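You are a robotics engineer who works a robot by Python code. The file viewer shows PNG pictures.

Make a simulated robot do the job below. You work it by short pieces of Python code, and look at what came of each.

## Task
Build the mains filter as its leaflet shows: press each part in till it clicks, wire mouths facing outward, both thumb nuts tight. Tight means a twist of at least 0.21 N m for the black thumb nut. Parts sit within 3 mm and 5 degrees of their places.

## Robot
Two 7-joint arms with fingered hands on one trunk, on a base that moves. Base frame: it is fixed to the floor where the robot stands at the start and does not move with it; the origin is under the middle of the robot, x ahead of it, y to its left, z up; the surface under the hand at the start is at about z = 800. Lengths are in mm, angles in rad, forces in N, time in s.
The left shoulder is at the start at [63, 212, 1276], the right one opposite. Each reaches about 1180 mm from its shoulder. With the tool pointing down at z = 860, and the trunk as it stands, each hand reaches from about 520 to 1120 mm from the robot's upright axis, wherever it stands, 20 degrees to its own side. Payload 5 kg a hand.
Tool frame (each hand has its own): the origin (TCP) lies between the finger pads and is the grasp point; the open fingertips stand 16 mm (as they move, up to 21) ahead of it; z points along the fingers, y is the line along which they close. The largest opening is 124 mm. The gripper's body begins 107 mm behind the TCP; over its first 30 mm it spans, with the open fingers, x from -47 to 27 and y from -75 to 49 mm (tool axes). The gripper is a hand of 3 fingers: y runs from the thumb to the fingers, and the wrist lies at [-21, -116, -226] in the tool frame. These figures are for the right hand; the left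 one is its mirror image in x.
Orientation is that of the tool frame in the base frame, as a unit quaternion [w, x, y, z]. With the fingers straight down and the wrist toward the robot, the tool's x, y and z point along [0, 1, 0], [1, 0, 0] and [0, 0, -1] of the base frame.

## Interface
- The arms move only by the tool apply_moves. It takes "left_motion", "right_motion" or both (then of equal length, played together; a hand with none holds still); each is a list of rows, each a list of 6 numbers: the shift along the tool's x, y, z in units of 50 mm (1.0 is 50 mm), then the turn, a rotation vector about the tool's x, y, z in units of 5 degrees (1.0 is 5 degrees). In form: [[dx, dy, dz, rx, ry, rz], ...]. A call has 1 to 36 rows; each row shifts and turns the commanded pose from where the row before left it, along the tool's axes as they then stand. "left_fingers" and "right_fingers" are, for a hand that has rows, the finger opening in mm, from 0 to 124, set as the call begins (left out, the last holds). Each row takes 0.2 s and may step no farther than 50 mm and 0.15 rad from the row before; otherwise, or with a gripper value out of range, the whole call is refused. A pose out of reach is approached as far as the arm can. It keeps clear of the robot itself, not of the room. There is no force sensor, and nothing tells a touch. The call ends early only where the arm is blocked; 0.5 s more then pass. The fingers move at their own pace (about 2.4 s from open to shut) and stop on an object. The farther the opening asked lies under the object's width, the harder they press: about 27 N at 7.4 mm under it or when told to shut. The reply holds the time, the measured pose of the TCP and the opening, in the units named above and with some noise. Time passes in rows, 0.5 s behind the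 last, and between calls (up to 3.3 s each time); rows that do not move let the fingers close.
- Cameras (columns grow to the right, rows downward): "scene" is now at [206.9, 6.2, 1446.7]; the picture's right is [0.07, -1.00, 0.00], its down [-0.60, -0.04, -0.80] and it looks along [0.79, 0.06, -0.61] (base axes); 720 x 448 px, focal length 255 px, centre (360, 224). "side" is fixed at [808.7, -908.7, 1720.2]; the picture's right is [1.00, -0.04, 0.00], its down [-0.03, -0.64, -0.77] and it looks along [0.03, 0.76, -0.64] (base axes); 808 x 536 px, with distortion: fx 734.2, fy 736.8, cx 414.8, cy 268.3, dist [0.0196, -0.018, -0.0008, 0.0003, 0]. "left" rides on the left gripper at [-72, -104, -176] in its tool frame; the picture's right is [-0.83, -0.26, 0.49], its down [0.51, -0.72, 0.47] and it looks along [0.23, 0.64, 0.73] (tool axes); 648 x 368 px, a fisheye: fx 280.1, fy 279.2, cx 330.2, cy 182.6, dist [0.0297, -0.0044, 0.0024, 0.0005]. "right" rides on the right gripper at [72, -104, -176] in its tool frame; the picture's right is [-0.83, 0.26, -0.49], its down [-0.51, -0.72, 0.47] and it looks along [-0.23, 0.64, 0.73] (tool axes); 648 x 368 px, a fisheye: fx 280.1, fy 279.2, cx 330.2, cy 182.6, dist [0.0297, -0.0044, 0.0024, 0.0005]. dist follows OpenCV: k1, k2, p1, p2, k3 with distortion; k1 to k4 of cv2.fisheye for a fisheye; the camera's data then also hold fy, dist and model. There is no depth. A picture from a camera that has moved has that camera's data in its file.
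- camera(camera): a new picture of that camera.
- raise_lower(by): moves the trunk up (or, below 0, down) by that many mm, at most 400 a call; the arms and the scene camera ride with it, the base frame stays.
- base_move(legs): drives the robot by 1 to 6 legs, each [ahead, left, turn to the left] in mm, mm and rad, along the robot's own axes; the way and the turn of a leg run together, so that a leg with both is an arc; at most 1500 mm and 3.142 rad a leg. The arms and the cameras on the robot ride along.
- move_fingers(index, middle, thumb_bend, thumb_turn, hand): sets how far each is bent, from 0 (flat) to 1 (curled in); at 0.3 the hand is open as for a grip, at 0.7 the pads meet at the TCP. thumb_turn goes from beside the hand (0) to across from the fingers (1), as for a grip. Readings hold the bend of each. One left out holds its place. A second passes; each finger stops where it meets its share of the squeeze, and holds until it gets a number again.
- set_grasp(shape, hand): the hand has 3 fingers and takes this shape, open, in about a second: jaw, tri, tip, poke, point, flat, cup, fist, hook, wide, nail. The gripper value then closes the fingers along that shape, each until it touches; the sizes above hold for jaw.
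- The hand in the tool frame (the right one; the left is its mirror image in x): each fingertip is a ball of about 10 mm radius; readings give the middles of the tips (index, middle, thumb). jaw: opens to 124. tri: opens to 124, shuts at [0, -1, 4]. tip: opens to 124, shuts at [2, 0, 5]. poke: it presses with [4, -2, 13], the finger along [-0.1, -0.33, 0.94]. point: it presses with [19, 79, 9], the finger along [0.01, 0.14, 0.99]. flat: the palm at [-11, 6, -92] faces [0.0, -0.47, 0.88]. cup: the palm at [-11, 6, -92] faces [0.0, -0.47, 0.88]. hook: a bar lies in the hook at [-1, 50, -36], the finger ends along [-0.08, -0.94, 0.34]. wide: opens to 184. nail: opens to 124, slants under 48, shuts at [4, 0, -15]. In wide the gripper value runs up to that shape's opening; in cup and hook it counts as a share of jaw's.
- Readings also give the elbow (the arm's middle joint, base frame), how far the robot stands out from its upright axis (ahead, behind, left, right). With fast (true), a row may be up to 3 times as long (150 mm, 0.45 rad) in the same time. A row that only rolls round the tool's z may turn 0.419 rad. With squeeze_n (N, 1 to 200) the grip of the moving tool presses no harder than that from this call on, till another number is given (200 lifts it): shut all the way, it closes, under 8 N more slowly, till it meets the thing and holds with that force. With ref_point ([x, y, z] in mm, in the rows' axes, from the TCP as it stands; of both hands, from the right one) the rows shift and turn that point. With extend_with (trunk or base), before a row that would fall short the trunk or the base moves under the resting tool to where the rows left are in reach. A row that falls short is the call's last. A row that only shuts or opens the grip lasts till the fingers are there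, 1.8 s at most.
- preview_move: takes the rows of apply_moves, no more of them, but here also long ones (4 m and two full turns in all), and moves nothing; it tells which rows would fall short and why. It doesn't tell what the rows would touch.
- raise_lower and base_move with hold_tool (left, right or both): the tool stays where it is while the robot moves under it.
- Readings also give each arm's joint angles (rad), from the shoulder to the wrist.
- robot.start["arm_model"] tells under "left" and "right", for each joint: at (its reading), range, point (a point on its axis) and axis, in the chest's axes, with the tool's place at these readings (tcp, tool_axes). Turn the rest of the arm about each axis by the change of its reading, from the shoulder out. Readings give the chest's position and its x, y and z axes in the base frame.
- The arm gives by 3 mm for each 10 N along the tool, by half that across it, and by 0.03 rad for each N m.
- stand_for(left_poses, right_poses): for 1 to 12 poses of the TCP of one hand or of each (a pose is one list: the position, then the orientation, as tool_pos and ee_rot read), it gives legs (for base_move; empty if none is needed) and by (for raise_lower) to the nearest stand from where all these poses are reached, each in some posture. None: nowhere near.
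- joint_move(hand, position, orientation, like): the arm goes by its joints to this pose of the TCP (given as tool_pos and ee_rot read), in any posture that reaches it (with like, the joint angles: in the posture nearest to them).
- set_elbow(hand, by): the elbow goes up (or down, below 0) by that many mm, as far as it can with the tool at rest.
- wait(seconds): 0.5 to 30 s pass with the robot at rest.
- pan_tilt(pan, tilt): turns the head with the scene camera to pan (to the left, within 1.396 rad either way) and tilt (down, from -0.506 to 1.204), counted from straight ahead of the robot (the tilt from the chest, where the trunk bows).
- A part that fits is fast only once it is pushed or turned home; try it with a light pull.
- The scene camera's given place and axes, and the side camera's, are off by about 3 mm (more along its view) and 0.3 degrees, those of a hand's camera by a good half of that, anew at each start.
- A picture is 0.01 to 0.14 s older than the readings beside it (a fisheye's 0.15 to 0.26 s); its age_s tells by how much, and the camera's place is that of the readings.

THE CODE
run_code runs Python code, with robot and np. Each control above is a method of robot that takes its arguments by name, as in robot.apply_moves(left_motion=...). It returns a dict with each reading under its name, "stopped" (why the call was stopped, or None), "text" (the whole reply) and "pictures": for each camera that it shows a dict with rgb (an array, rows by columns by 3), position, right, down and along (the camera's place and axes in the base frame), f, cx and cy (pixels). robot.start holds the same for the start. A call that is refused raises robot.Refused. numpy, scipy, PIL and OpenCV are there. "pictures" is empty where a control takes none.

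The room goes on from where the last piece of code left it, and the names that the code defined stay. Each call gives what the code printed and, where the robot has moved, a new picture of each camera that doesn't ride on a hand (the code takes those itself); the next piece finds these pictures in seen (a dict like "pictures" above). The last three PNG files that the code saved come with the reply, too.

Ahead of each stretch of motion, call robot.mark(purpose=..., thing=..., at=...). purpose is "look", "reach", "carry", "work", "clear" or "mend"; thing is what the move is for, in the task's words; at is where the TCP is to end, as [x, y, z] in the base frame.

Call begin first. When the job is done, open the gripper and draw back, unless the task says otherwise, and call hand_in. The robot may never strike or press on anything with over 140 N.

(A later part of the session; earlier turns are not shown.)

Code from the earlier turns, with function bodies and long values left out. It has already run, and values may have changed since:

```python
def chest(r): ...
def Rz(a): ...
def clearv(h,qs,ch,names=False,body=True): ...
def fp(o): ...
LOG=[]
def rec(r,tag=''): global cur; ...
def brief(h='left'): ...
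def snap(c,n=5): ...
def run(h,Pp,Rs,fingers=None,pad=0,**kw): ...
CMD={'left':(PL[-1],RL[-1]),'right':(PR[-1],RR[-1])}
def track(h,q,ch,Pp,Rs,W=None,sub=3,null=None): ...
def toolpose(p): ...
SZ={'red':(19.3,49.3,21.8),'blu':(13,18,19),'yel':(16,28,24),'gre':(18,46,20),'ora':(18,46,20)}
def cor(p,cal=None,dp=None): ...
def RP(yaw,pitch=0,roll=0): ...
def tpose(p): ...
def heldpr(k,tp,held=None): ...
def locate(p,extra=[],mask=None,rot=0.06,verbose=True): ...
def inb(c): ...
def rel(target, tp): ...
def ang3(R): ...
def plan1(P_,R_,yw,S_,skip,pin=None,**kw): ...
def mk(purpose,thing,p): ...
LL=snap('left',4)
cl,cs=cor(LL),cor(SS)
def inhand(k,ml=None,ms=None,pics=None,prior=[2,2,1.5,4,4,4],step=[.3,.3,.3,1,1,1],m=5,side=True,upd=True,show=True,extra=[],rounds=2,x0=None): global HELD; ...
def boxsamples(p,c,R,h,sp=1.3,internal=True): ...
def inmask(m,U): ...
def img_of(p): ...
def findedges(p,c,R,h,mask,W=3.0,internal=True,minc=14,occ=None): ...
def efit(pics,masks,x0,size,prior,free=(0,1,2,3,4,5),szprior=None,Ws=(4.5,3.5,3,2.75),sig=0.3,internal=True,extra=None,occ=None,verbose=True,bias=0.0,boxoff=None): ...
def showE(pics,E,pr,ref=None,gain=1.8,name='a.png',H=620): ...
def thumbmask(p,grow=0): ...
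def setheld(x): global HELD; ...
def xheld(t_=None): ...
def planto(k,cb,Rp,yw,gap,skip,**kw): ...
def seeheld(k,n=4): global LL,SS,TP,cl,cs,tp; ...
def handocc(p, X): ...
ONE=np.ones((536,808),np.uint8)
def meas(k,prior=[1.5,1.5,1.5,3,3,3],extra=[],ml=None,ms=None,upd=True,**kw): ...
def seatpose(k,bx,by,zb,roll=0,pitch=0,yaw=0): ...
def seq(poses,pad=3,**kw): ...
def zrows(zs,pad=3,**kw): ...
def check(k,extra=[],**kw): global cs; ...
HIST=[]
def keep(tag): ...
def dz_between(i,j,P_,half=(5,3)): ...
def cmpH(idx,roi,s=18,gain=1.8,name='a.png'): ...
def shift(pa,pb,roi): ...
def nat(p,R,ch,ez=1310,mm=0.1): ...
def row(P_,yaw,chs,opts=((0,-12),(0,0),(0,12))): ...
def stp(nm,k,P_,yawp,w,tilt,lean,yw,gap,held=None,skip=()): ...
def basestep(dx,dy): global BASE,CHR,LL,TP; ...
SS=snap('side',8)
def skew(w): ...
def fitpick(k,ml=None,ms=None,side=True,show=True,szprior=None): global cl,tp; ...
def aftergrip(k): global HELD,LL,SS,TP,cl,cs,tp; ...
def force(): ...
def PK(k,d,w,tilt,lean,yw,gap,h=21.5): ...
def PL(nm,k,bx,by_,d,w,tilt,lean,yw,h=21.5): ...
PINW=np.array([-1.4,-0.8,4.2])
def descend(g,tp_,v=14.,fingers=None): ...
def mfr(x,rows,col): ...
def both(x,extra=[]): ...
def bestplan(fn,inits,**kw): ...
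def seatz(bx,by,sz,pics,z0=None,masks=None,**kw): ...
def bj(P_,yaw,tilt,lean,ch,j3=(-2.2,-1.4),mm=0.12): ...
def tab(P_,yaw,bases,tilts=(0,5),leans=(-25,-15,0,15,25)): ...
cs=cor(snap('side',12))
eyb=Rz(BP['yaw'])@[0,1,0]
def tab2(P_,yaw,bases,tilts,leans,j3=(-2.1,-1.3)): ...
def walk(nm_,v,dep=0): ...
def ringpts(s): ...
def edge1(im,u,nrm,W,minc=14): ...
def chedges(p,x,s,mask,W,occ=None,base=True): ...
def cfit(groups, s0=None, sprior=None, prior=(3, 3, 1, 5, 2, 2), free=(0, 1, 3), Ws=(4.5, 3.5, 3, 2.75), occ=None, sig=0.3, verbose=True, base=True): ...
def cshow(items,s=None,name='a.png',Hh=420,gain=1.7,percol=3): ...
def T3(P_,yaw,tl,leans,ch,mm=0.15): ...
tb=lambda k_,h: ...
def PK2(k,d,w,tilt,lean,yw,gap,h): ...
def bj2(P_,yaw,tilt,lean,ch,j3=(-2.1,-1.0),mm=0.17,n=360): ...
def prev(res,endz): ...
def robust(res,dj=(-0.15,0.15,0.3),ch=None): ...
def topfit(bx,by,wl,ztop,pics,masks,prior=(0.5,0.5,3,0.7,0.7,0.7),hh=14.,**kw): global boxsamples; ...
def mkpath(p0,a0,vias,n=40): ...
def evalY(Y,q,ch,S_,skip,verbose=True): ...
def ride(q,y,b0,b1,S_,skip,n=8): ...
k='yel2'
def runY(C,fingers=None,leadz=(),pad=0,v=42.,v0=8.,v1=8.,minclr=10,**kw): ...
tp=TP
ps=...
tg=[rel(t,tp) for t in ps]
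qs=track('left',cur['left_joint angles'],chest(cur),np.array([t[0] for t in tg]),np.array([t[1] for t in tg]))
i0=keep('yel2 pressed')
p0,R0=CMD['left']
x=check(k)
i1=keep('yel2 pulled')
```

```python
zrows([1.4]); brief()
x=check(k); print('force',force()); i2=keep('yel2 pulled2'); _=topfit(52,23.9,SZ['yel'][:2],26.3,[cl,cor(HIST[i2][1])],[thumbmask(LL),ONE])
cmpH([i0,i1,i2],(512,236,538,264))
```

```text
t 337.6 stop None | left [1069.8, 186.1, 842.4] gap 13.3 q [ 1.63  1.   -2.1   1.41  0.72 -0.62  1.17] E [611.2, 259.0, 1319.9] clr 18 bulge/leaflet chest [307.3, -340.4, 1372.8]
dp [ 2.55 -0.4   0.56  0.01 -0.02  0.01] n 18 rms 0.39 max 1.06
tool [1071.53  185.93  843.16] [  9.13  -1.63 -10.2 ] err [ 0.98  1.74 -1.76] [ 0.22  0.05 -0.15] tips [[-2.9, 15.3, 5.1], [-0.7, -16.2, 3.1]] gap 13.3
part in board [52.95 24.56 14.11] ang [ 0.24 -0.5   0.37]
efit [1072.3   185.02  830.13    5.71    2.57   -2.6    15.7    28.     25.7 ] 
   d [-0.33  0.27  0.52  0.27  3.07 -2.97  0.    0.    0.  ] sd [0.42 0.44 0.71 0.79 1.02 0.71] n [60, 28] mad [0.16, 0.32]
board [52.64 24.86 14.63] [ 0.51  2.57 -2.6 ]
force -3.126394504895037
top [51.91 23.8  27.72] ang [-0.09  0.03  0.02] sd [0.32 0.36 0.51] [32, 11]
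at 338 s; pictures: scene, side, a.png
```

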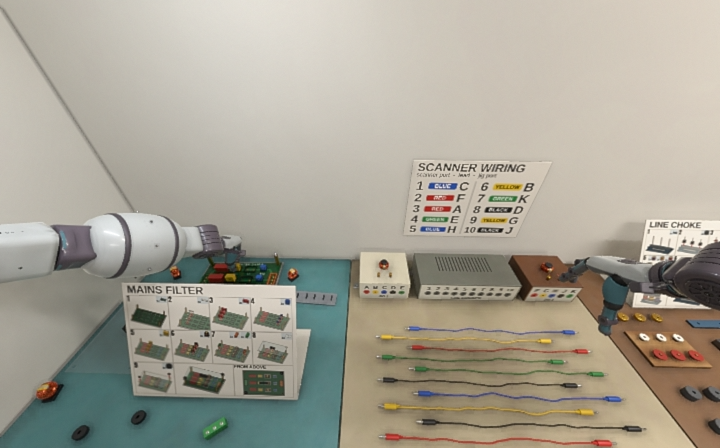

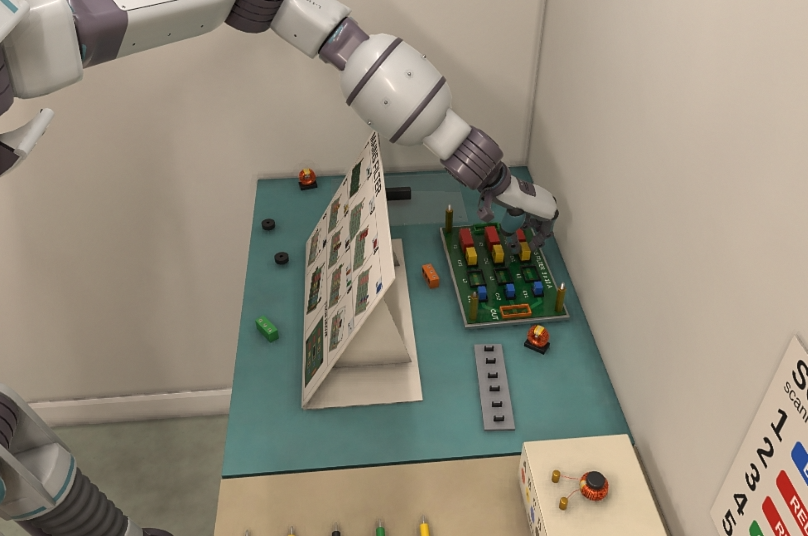

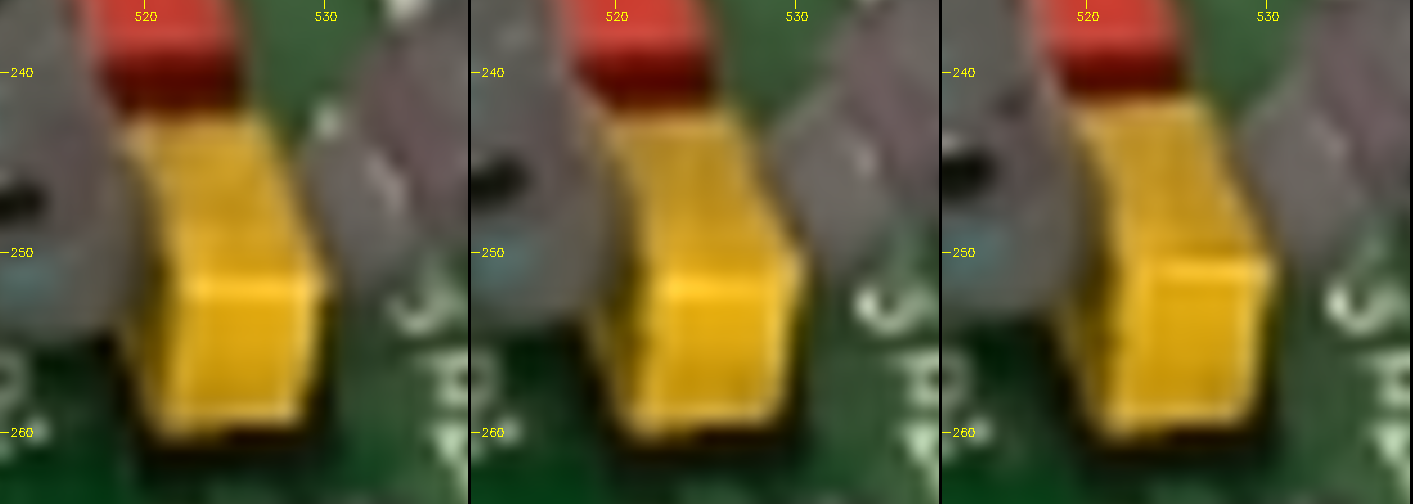

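```python
mk('mend','yellow capacitor',CMD['left'][0]+[0,0,7])
def prof(zexp):
    global LL,cl,tp,cs,SS
    LL=snap('left',6); locate(LL,extra=heldpr(k,toolpose(LL)),verbose=False); tp=tpose(LL); cl=cor(LL); SS=snap('side',6); cs=cor(SS)
    print('cmd %.2f tool %.2f err'%(CMD['left'][0][2],tp[0][2]),(tp[0]-CMD['left'][0]).round(2),end=' '); x_,_=topfit(52,23.9,SZ['yel'][:2],zexp,[cl,cs],[thumbmask(LL),ONE]); return inb(x_[:3])[2]+7
zt=27.7
for i in range(2):
    zrows([1.3],pad=2); zt=prof(zt+1.0)
```

```text
cmd 846.22 tool 843.63 err [ 0.77  2.03 -2.58] top [51.75 23.99 28.23] ang [-0.09 -0.13 -0.  ] sd [0.32 0.36 0.51] [32, 12]
cmd 847.52 tool 847.99 err [-0.36  0.87  0.47] top [51.92 24.03 31.36] ang [-0.1  -0.06 -0.1 ] sd [0.34 0.37 0.54] [39, 12]
at 339 s; pictures: scene, side
```

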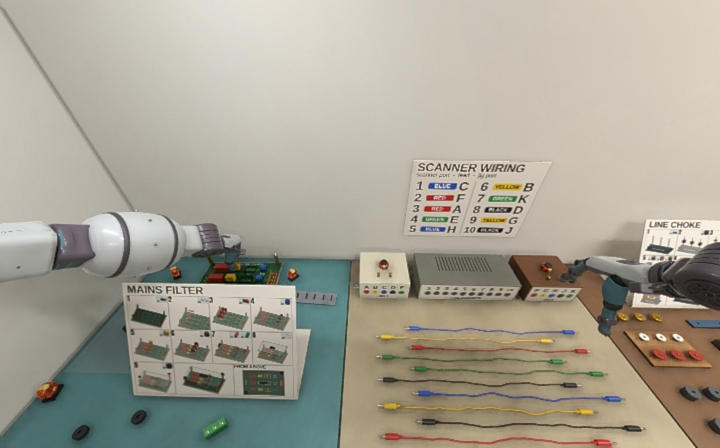

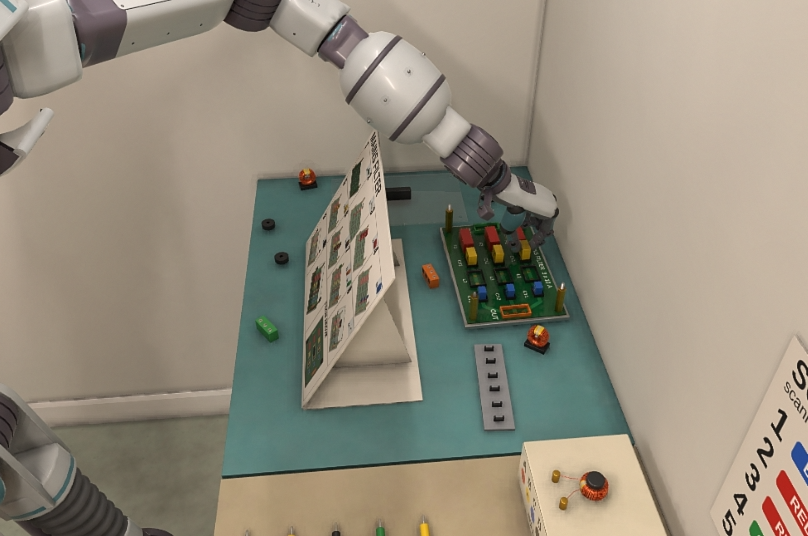

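```python
zrows([2.5,5]); brief()
x=check(k); print('err',tp[0]-CMD['left'][0])
xs_,E,sd=efit([cl,cs],[thumbmask(LL),ONE],x[:6],SZ['yel'],[1.5,1.5,1.5,3,3,3],occ=handocc,szprior=1.5); print(inb(xs_[:3]))
both(x)
```

```text
t 340.4 stop None | left [1069.6, 186.1, 851.3] gap 13.2 q [ 1.64  1.01 -2.1   1.42  0.73 -0.63  1.16] E [604.6, 258.6, 1324.6] clr 23 bulge/leaflet chest [307.5, -340.4, 1371.3]
dp [ 1.18 -0.06 -0.55  0.02 -0.01  0.04] n 19 rms 0.42 max 1.38
tool [1070.39  185.98  852.18] [  9.18  -1.59 -10.15] err [-0.16  1.79 -0.34] [ 0.27  0.09 -0.1 ] tips [[-2.9, 15.3, 5.1], [-1.8, -15.3, 3.3]] gap 13.2
part in board [51.81 24.7  23.13] ang [ 0.29 -0.56  0.4 ]
efit [1071.27  184.69  839.29    5.48   -0.05   -1.17   15.7    28.     25.7 ] 
   d [-0.21 -0.09  0.66 -0.01  0.51 -1.57  0.    0.    0.  ] sd [0.36 0.38 0.6  0.69 0.92 0.78] n [69, 28] mad [0.11, 0.17]
board [51.59 24.62 23.79] [ 0.27 -0.05 -1.17]
err [-0.16  1.79 -0.34]
efit [1071.14  184.62  839.54    5.31   -0.36   -0.47   15.74   28.29   25.15] 
   d [-0.13 -0.07  0.25 -0.16 -0.31  0.69  0.04  0.29 -0.55] sd [0.36 0.64 0.62 0.82 1.14 1.41 0.29 0.89 0.58] n [69, 28] mad [0.09, 0.16]
[51.46 24.56 24.04]
at 340 s; pictures: scene, side, a.png
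```

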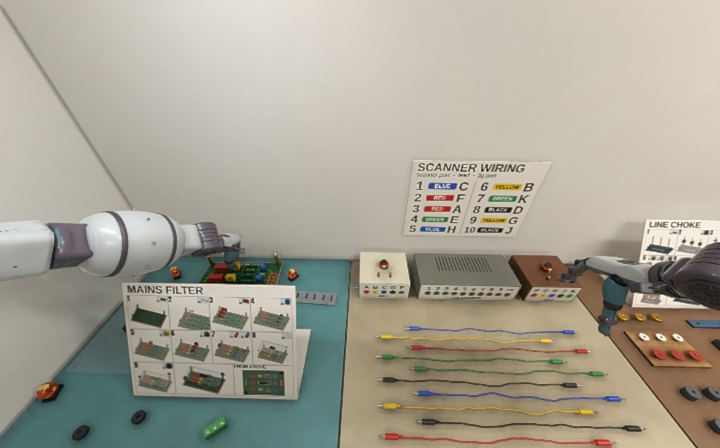

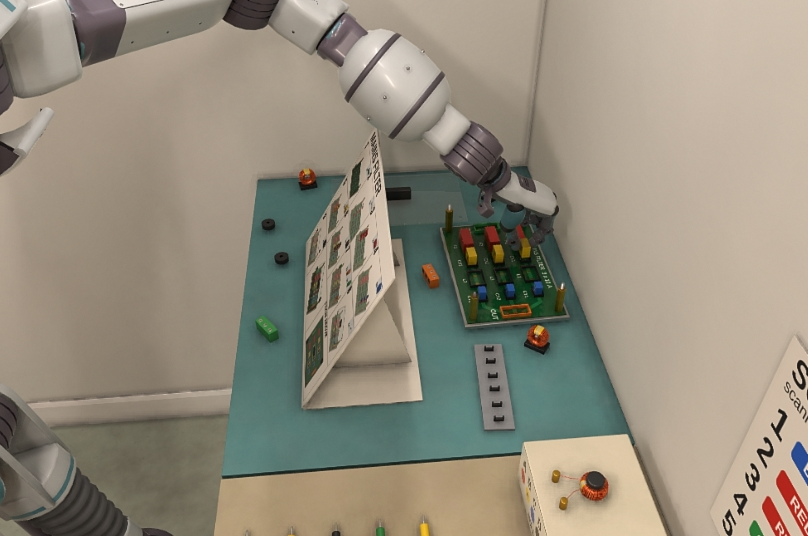

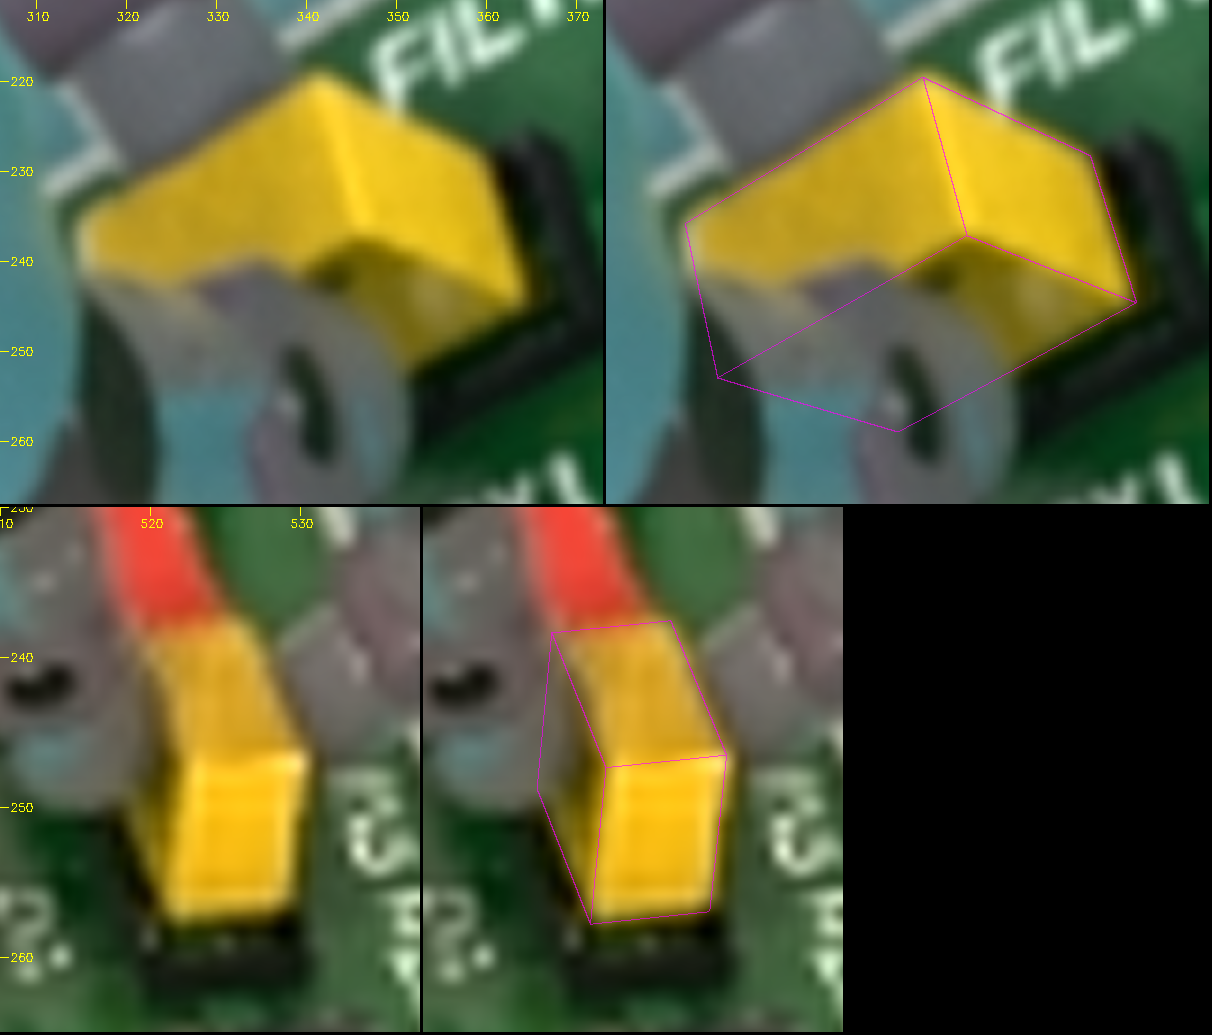

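```python
setheld(x); FREE=-0.6
mk('mend','yellow capacitor',seatpose(k,52,23.85,0)[0])
seq([seatpose(k,52,23.85,z,roll=-0.3) for z in (9.5,7.5,6.3)],pad=2); zt=prof(32)
for dz in (-1.5,-1.5,-1.5,-1.5,-1.5,-1.5):
    zrows([dz],pad=2); zt=prof(max(zt-0.8,26))
```

```text
held [-3.67  0.31 12.45] board [51.59 24.62 23.79] [ 0.27 -0.05 -1.17]
cmd 847.89 tool 848.26 err [0.21 1.07 0.37] top [52.27 23.47 32.25] ang [ 0.28 -0.24 -0.04] sd [0.35 0.38 0.59] [40, 10]
cmd 846.39 tool 846.71 err [0.03 0.69 0.32] top [51.29 24.38 30.15] ang [-0.31 -0.15 -0.  ] sd [0.34 0.37 0.57] [40, 10]
cmd 844.89 tool 846.23 err [0.36 0.59 1.33] top [51.22 24.57 29.98] ang [-0.22 -0.14 -0.01] sd [0.35 0.37 0.59] [37, 9]
cmd 843.39 tool 845.84 err [0.36 0.58 2.44] top [51.22 24.58 30.  ] ang [-0.14 -0.13 -0.  ] sd [0.34 0.37 0.58] [33, 11]
cmd 841.89 tool 845.54 err [0.74 0.62 3.65] top [51.45 24.44 30.18] ang [-0.09 -0.24  0.01] sd [0.34 0.37 0.58] [35, 11]
cmd 840.39 tool 845.23 err [0.84 0.6  4.83] top [51.53 24.29 30.49] ang [-0.09 -0.25  0.01] sd [0.34 0.37 0.58] [36, 11]
cmd 838.89 tool 844.91 err [1.32 0.6  6.01] top [51.7  24.14 30.6 ] ang [-0.13 -0.25  0.01] sd [0.34 0.37 0.57] [36, 10]
at 346 s; pictures: scene, side
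```

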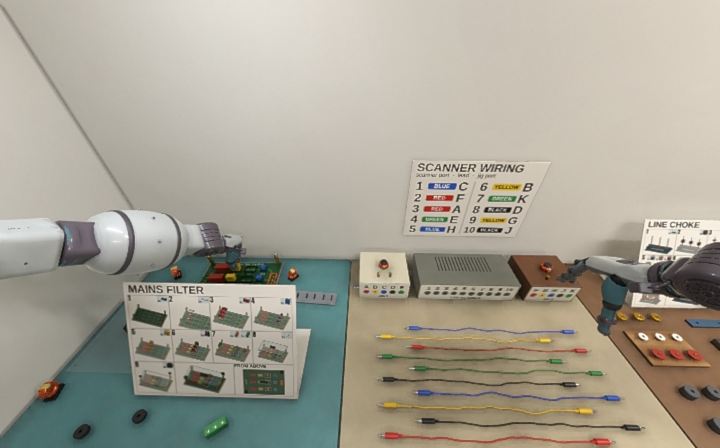

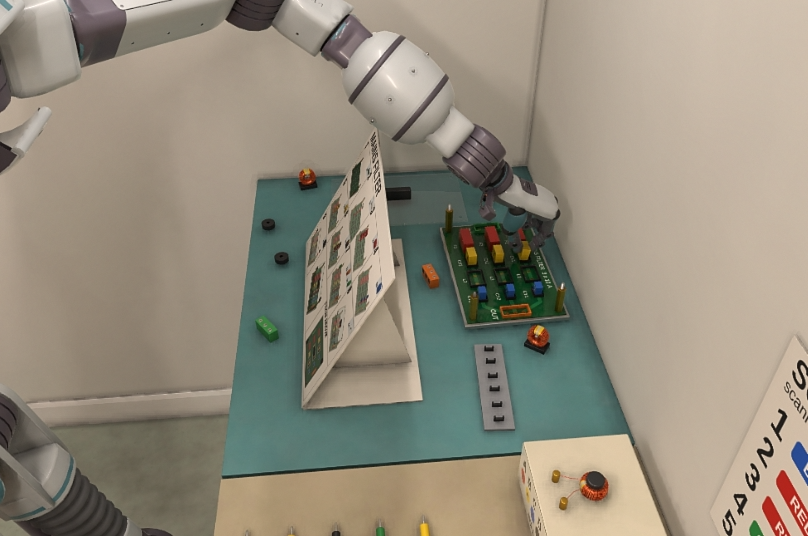

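```python
x=check(k); both(x); _=topfit(52,23.9,SZ['yel'][:2],30.5,[cl,cs],[thumbmask(LL),ONE],prior=(1.5,1.5,3,3,3,3))
```

```text
dp [ 0.57  0.3  -0.56  0.   -0.01  0.06] n 19 rms 0.47 max 1.18
tool [1072.47  184.07  844.91] [  8.66  -0.59 -10.2 ] err [1.31 0.61 6.01] [ 0.03  0.23 -0.05] tips [[-3.9, 13.2, 5.2], [0.2, -12.6, 2.2]] gap 10.9
part in board [53.25 22.52 16.5 ] ang [-0.24 -0.06 -0.16]
efit [1070.46  184.01  833.72    3.49   -1.39    6.63   15.7    28.     25.7 ] 
   d [-2.65  1.26  1.72 -1.48 -1.34  6.79  0.    0.    0.  ] sd [0.39 0.41 0.69 0.86 0.7  0.96] n [65, 25] mad [0.13, 0.19]
board [50.72 24.02 18.22] [-1.72 -1.39  6.63]
top [51.58 24.12 30.91] ang [-1.47 -2.38  1.2 ] sd [0.64 0.73 1.02] [34, 11]
at 346 s; pictures: a.png
```

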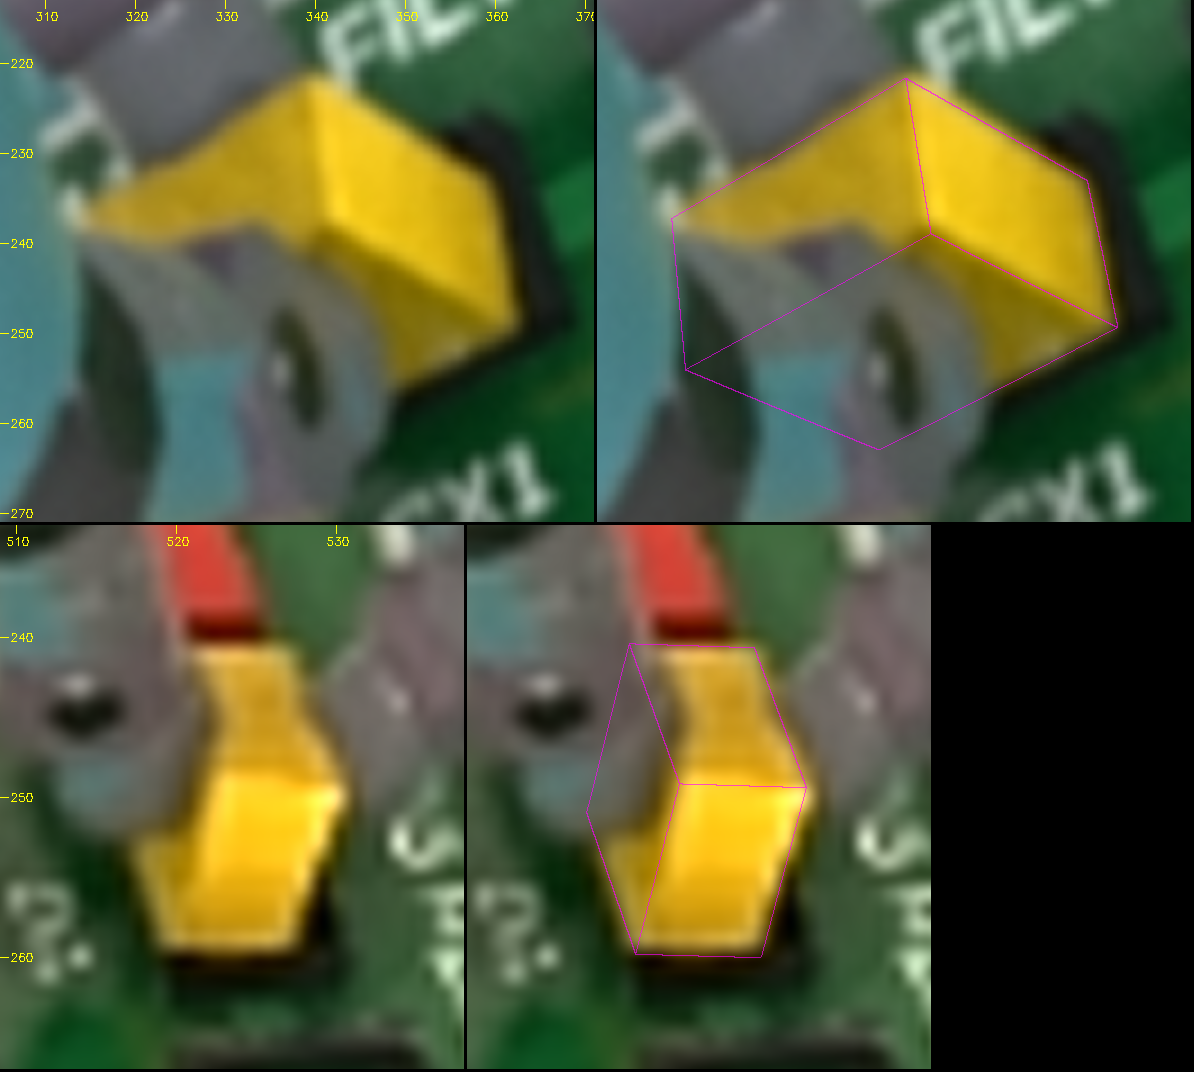

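```python
xr=x.copy(); HELD=(tp[1].T@(x[:3]-[0,0,1.0]-tp[0]),tp[1].T@RP(*x[3:6]))
zrows([3,6.5,9,10]); brief()
x=check(k); print('err',tp[0]-CMD['left'][0]); both(x)
for e in LOG[-14:]: print(round(e['clock'],1),np.round(e['left_tool_pos'],1),e['left_fingertips'][::2],e['left_finger_gap'],e['left_bend'])
```

```text
t 347.7 stop None | left [1071.2, 184.7, 847.8] gap 12.6 q [ 1.65  0.99 -2.12  1.4   0.77 -0.61  1.13] E [610.5, 253.8, 1326.2] clr 23 pip/Bwall chest [306.5, -340.7, 1373.6]
dp [0.87 0.6  0.7  0.01 0.01 0.06] n 18 rms 0.40 max 1.07
tool [1071.83  183.9   849.46] [  8.63  -0.71 -10.25] err [0.68 0.44 0.57] [ 0.    0.11 -0.1 ] tips [[-2.5, 13.6, 4.7], [-2.1, -14.9, 3.0]] gap 12.6
part in board [50.1  23.92 21.77] ang [-1.75 -1.34  6.51]
efit [1069.95  182.66  837.06    7.14   -1.54    3.15   15.7    28.     25.7 ] 
   d [ 0.1  -1.2  -0.22  3.68 -0.21 -3.37  0.    0.    0.  ] sd [0.39 0.4  0.67 0.85 0.6  0.9 ] n [66, 24] mad [0.1, 0.18]
board [50.1  22.71 21.56] [ 1.93 -1.54  3.15]
err [0.68 0.44 0.57]
335.0 [1070.9  185.8  837.1] [[-2.9, 15.3, 5.1], [-0.1, -15.0, 3.2]] 14.5 [0.66, 1.0, 0.66, 1.0]
336.7 [1069.9  186.8  840.7] [[-2.9, 15.3, 5.1], [-0.7, -16.2, 3.1]] 13.3 [0.66, 1.0, 0.66, 1.0]
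337.6 [1069.8  186.1  842.4] [[-2.9, 15.3, 5.1], [-0.7, -16.2, 3.1]] 13.3 [0.66, 1.0, 0.66, 1.0]
338.3 [1071.1  186.4  841.6] [[-2.9, 15.3, 5.1], [-2.0, -15.6, 2.6]] 13.2 [0.66, 1.0, 0.66, 1.0]
339.3 [1069.7  186.6  846.4] [[-2.9, 15.3, 5.1], [-0.7, -16.2, 2.9]] 13.2 [0.66, 1.0, 0.66, 1.0]
340.4 [1069.6  186.1  851.3] [[-2.9, 15.3, 5.1], [-1.8, -15.3, 3.3]] 13.2 [0.66, 1.0, 0.66, 1.0]
341.6 [1069.7  185.1  847.2] [[-3.1, 11.9, 4.1], [-1.4, -13.5, 3.0]] 12.9 [0.69, 1.0, 0.66, 1.0]
342.3 [1071.   184.9  845.9] [[-3.0, 12.5, 5.3], [-0.2, -14.6, 2.5]] 12.1 [0.67, 1.0, 0.66, 1.0]
343.0 [1070.1  184.5  844.2] [[-3.0, 12.5, 5.3], [0.2, -13.7, 2.0]] 12.1 [0.67, 1.0, 0.66, 1.0]
343.7 [1070.3  184.3  844. ] [[-3.0, 12.5, 5.3], [-0.9, -14.2, 3.3]] 11.4 [0.67, 1.0, 0.67, 1.0]
344.4 [1072.7  184.5  845. ] [[-3.9, 13.2, 5.2], [-0.5, -13.0, 2.3]] 11.1 [0.67, 1.0, 0.67, 1.0]
345.1 [1072.5  184.7  844.9] [[-3.9, 13.2, 5.2], [-0.5, -13.0, 2.3]] 11.2 [0.67, 1.0, 0.67, 1.0]
345.8 [1073.   184.6  844.6] [[-3.9, 13.2, 5.2], [0.2, -12.6, 2.2]] 10.9 [0.67, 1.0, 0.67, 1.0]
347.7 [1071.2  184.7  847.8] [[-2.5, 13.6, 4.7], [-2.1, -14.9, 3.0]] 12.6 [0.68, 1.0, 0.66, 1.0]
at 348 s; pictures: scene, side, a.png
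```

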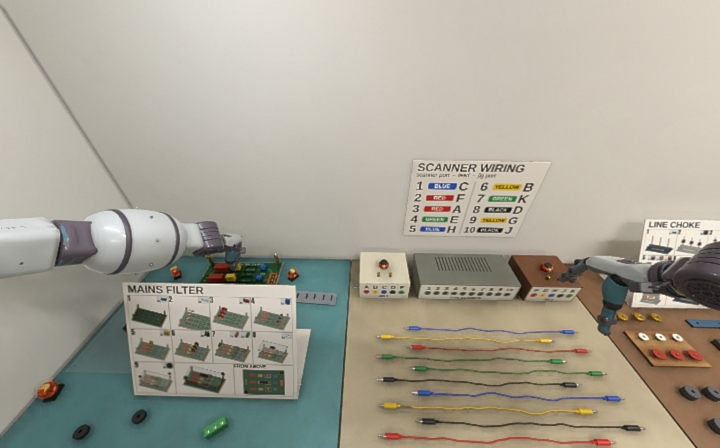

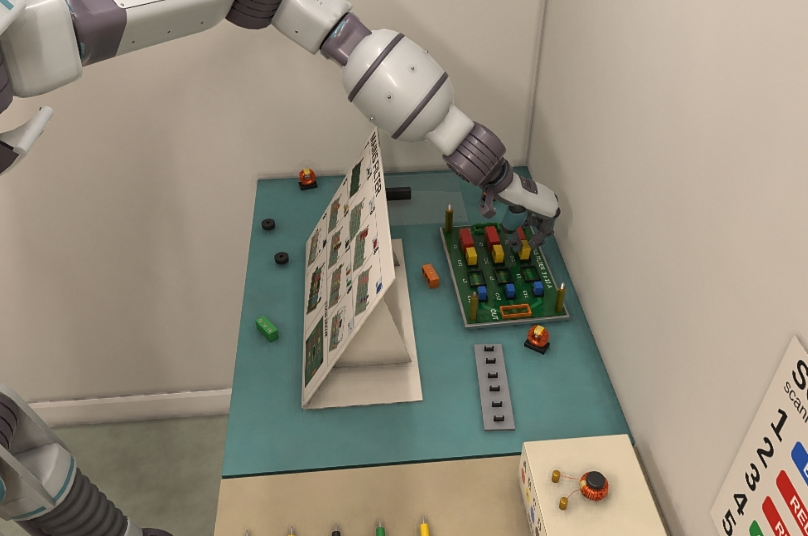

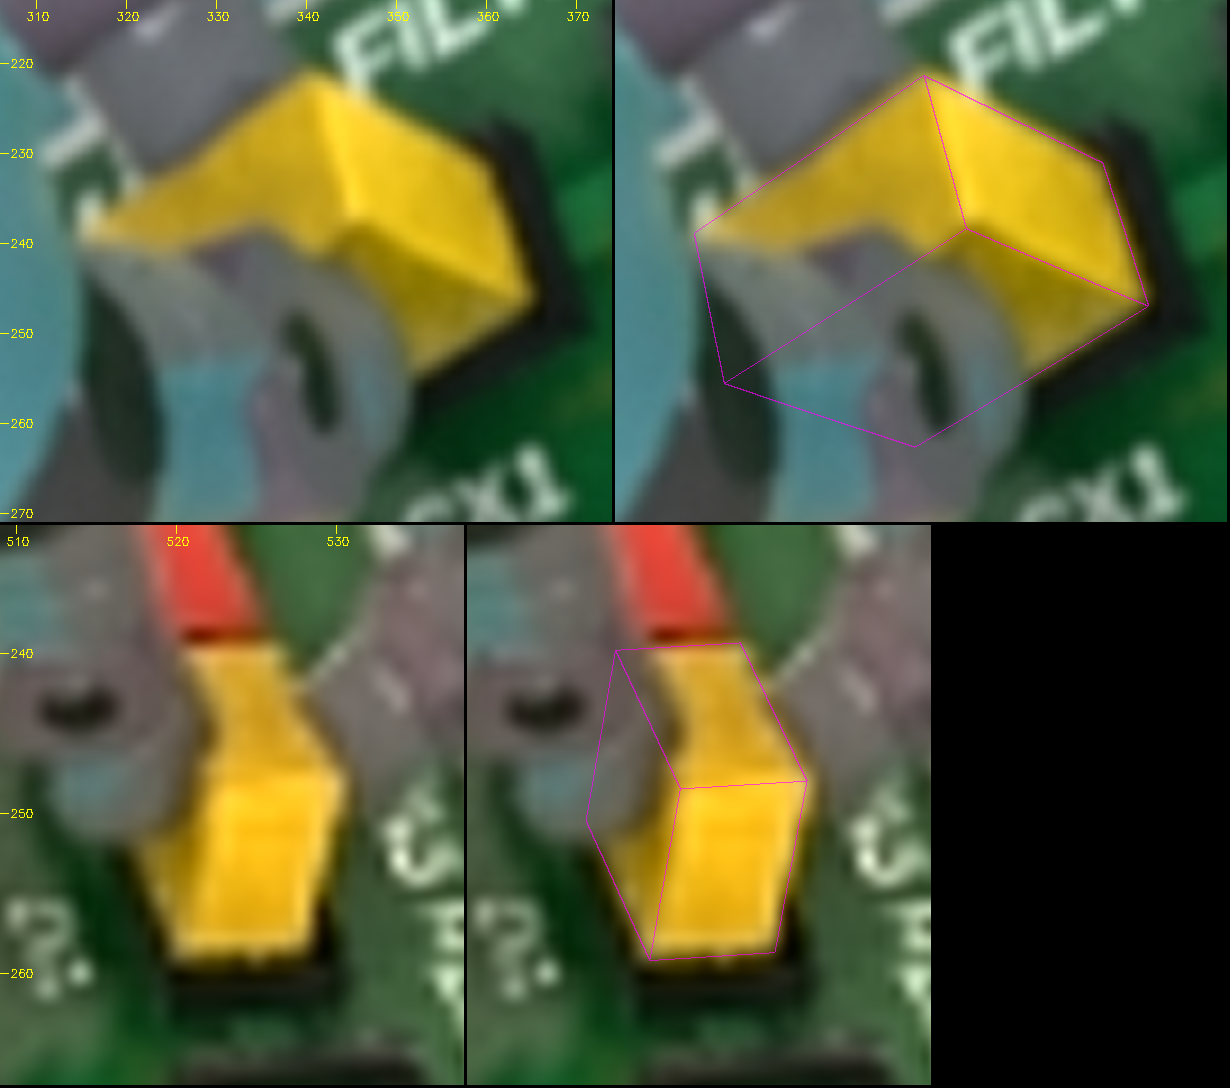

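```python
setheld(x); FREE=0.3
seq([seatpose(k,bx,by,z,roll=rl,pitch=pt,yaw=yw) for bx,by,z,rl,pt,yw in ((50.8,23.2,8.8,2.2,-1,1),(51.9,23.8,8.4,1.3,-0.6,0.1),(52,23.85,6.6,1.3,-0.5,0),(52,23.85,4.8,1.3,-0.5,0),(52,23.85,3.6,1.3,-0.5,0))]); brief()
x=check(k); print('force',force()); both(x)
```

```text
held [-3.14 -2.2  12.01] board [50.1  22.71 21.56] [ 1.93 -1.54  3.15]
t 349.4 stop None | left [1073.4, 185.5, 844.5] gap 11.7 q [ 1.63  1.   -2.11  1.41  0.69 -0.6   1.17] E [608.6, 259.4, 1320.2] clr 19 bulge/leaflet chest [306.1, -341.1, 1373.6]
dp [ 1.87  0.31  0.69  0.01 -0.02  0.17] n 19 rms 0.39 max 0.97
tool [1073.47  184.84  845.36] [  6.9   -2.47 -11.12] err [0.58 0.26 1.5 ] [0.2  0.21 0.02] tips [[-3.0, 13.2, 3.5], [-0.8, -15.2, 2.7]] gap 11.7
part in board [52.16 23.76 17.38] ang [ 0.19 -0.63  1.4 ]
efit [1071.95  184.42  833.7     2.93    0.79   -0.76   15.7    28.     25.7 ] 
   d [ 0.03  0.53  0.81 -2.47  1.41 -2.16  0.    0.    0.  ] sd [0.41 0.41 0.65 0.79 0.95 0.79] n [68, 26] mad [0.12, 0.24]
board [52.24 24.29 18.19] [-2.28  0.79 -0.76]
force 3.9981688421003887
at 349 s; pictures: scene, side, a.png
```

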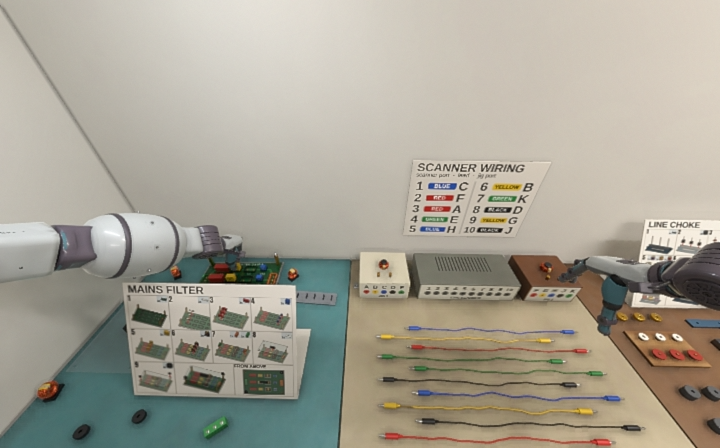

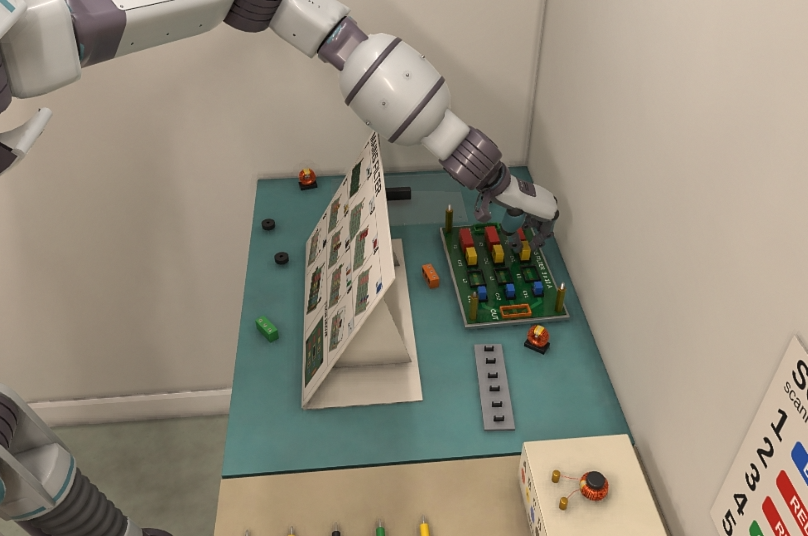

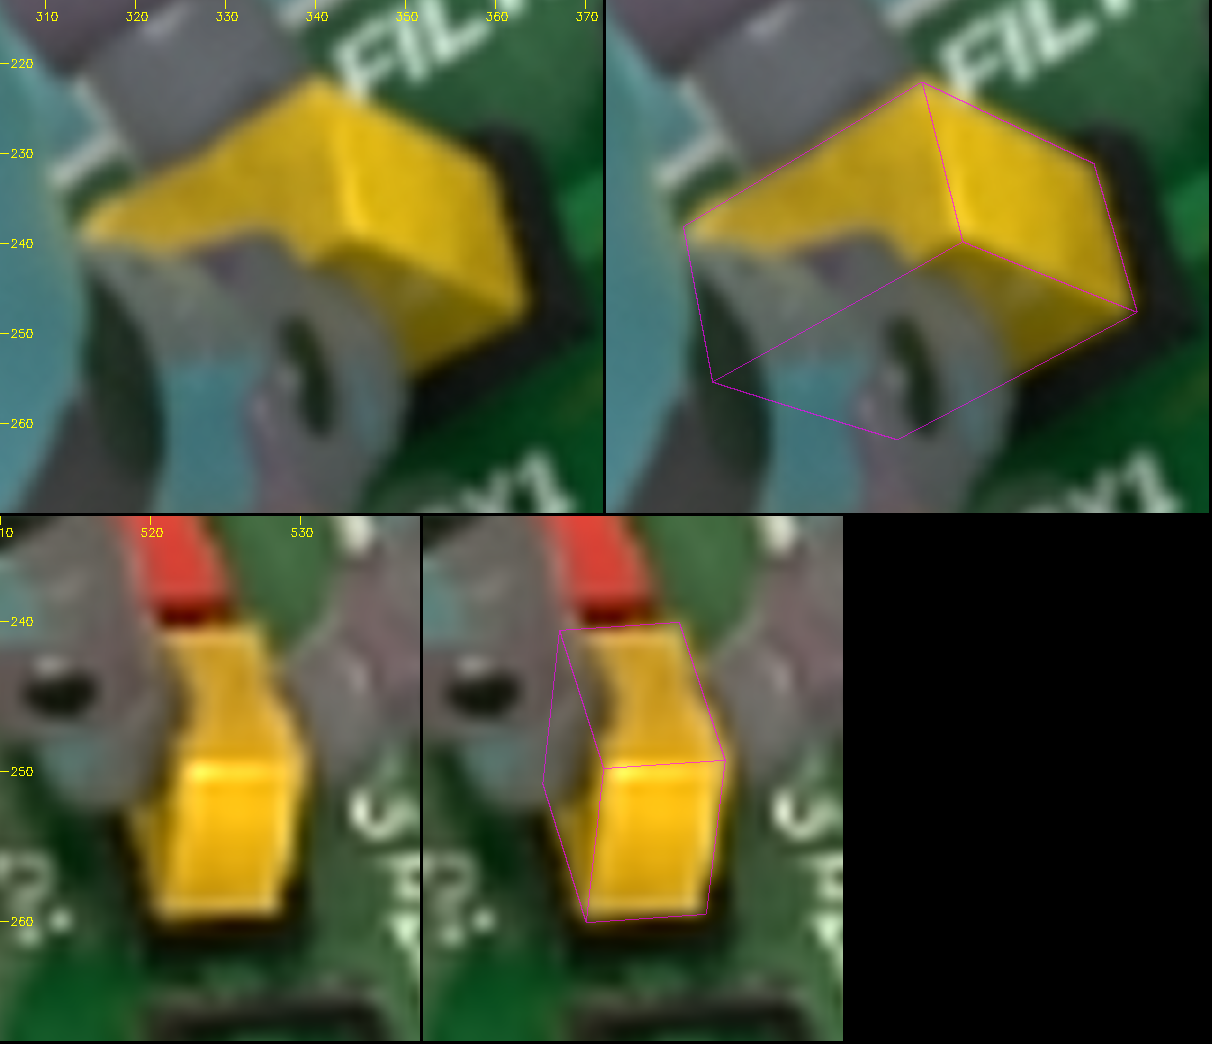

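```python
mk('work','yellow capacitor',seatpose(k,52,23.9,-1)[0])
p0,R0=CMD['left']; pin=p0+R0@PINW; R1=Rz(1.7)@R0
run('left',[pin-R1@PINW+[0,-0.2,-1.2]],[R1],pad=2); zt=prof(30.8)
for dz in (-1.5,-1.5,-1.5,-1.5):
    zrows([dz],pad=2); zt=prof(max(zt-0.8,26))
    if (tp[0]-CMD['left'][0])[2]>5.5: break
x=check(k); both(x)
```

```text
cmd 842.66 tool 844.77 err [0.29 0.42 2.11] top [51.77 24.04 30.46] ang [-0.34 -0.   -0.01] sd [0.35 0.38 0.53] [36, 11]
cmd 841.16 tool 843.93 err [0.38 0.36 2.77] top [51.83 23.95 29.92] ang [-0.45  0.16  0.  ] sd [0.34 0.38 0.53] [36, 11]
cmd 839.66 tool 843.60 err [0.54 0.69 3.95] top [51.84 24.02 29.85] ang [-0.3   0.09  0.02] sd [0.34 0.37 0.52] [32, 11]
cmd 838.16 tool 842.48 err [ 0.43 -0.14  4.32] top [51.98 23.66 28.29] ang [-0.43  0.21 -0.  ] sd [0.33 0.37 0.51] [35, 11]
cmd 836.66 tool 841.80 err [0.56 0.14 5.15] top [52.   23.75 27.61] ang [-0.35  0.08  0.02] sd [0.34 0.37 0.52] [35, 11]
dp [ 1.71  0.19  0.67  0.01 -0.01  0.11] n 17 rms 0.42 max 1.27
tool [1073.42  184.54  841.81] [  8.39  -2.64 -11.04] err [0.55 0.15 5.15] [-0.01  0.05  0.11] tips [[-3.7, 11.8, 3.7], [-1.4, -14.7, 2.6]] gap 11.5
part in board [52.14 23.41 13.83] ang [ 1.68 -0.71  1.23]
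efit [1072.06  184.81  830.76    4.75    2.64   -3.67   15.7    28.     25.7 ] 
   d [ 0.13  1.27  1.43 -2.13  3.35 -4.9   0.    0.    0.  ] sd [0.49 0.51 0.78 1.04 1.04 0.85] n [59, 21] mad [0.17, 0.26]
board [52.39 24.67 15.25] [-0.45  2.64 -3.67]
at 353 s; pictures: scene, side, a.png
```

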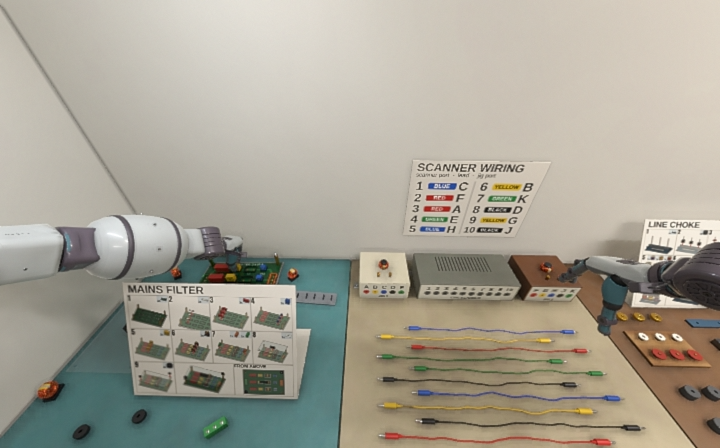

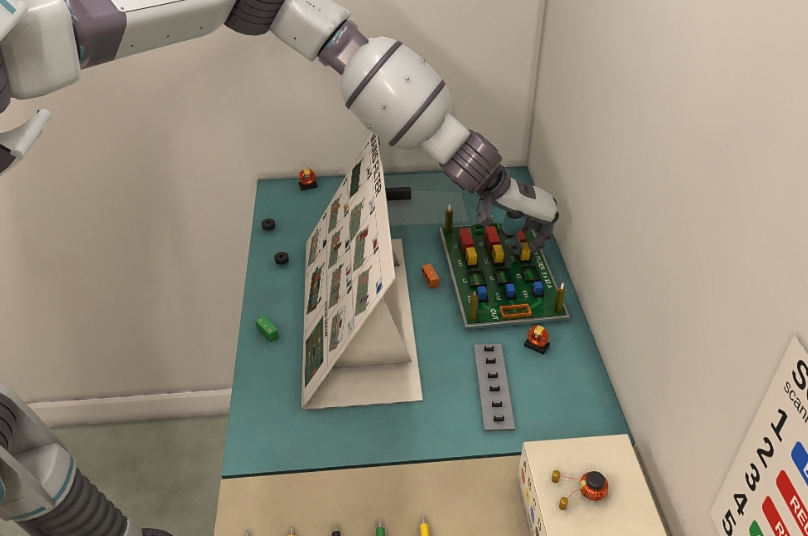

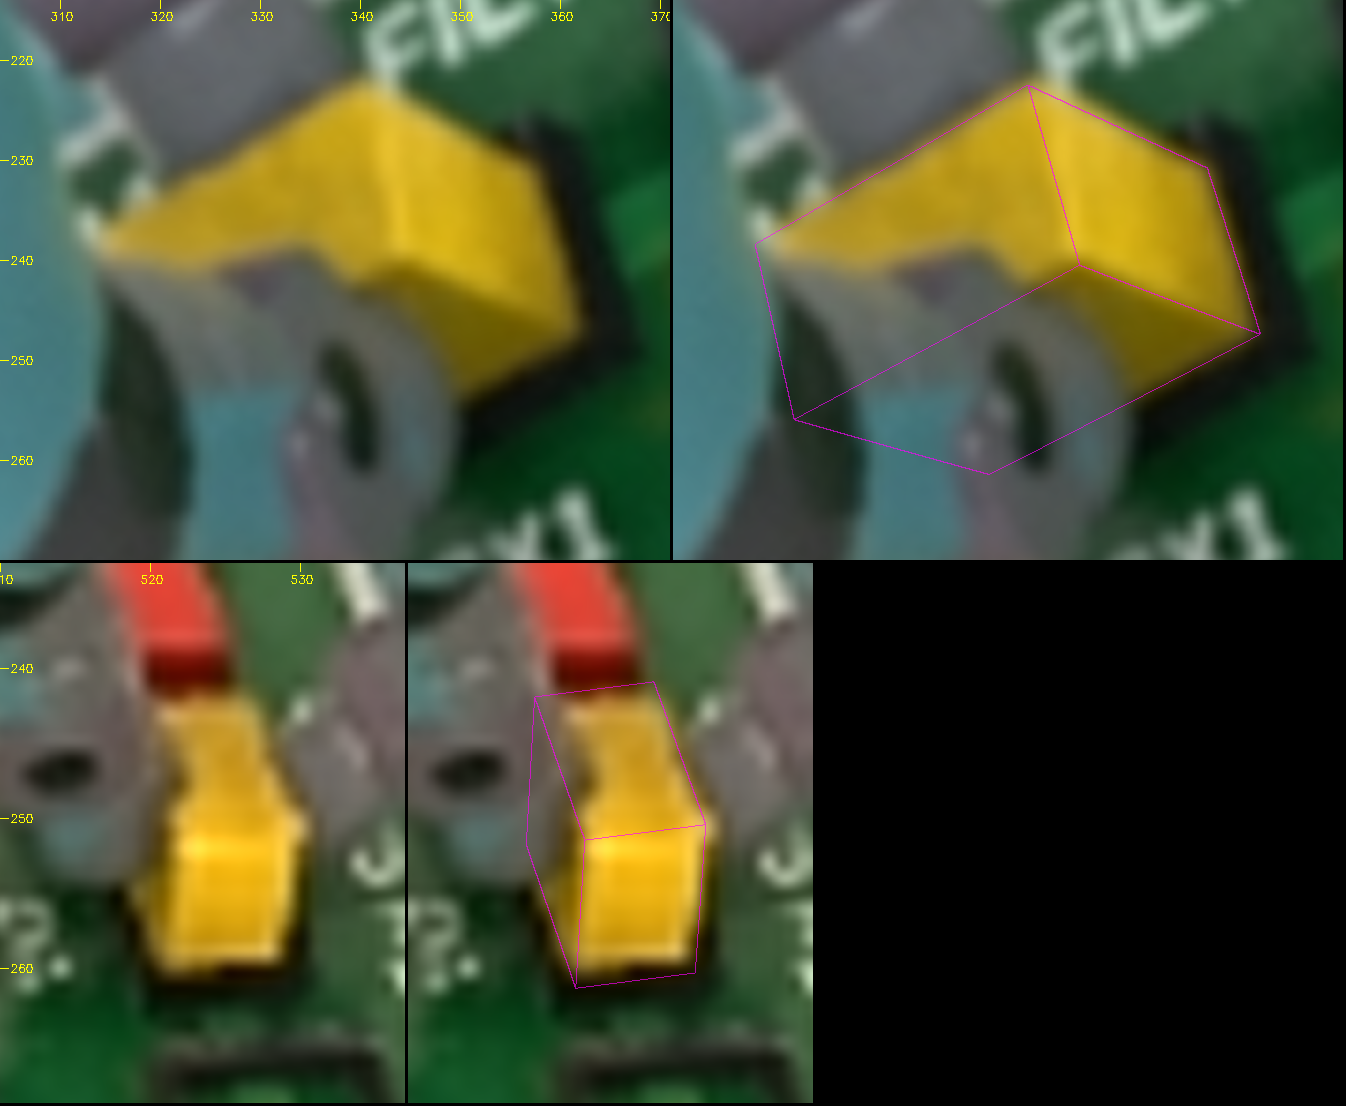

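```python
for dz in (-1.5,-1.5,-1.5,-1.5,-1.5,-1.5):
    zrows([dz],pad=2); zt=prof(max(zt-0.5,25.5))
    if (tp[0]-CMD['left'][0])[2]>9.3: break
brief(); print(cur['left_fingertips'],cur['left_bend'])
```

```text
cmd 835.16 tool 839.18 err [0.72 0.97 4.02] top [51.82 23.96 25.92] ang [-0.15  0.11  0.05] sd [0.32 0.36 0.49] [25, 10]
cmd 833.66 tool 838.83 err [0.57 0.91 5.18] top [51.78 24.02 25.68] ang [-0.11  0.04  0.05] sd [0.32 0.35 0.49] [31, 10]
cmd 832.16 tool 838.49 err [0.51 0.82 6.33] top [51.83 23.98 25.54] ang [-0.25  0.14  0.05] sd [0.33 0.35 0.5 ] [25, 9]
cmd 830.66 tool 838.28 err [0.48 0.73 7.63] top [51.85 23.99 25.52] ang [-0.25  0.19  0.04] sd [0.33 0.35 0.5 ] [24, 9]
cmd 829.16 tool 838.12 err [0.4  0.68 8.97] top [51.8  24.02 25.63] ang [-0.36  0.15  0.04] sd [0.32 0.35 0.48] [30, 10]
cmd 827.66 tool 836.78 err [0.42 0.02 9.12] top [51.85 24.06 25.55] ang [-0.29  0.04 -0.01] sd [0.33 0.35 0.49] [33, 10]
t 357.3 stop None | left [1073.0, 185.4, 836.2] gap 11.8 q [ 1.6   0.99 -2.09  1.39  0.67 -0.61  1.21] E [608.7, 252.8, 1311.5] clr 10 bulge/leaflet chest [304.5, -342.5, 1372.9]
[[-2.7, 13.2, 3.5], [11.8, -3.2, -71.0], [0.6, -14.0, 3.1]] [0.68, 1.0, 0.67, 1.0]
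at 357 s; pictures: scene, side
```

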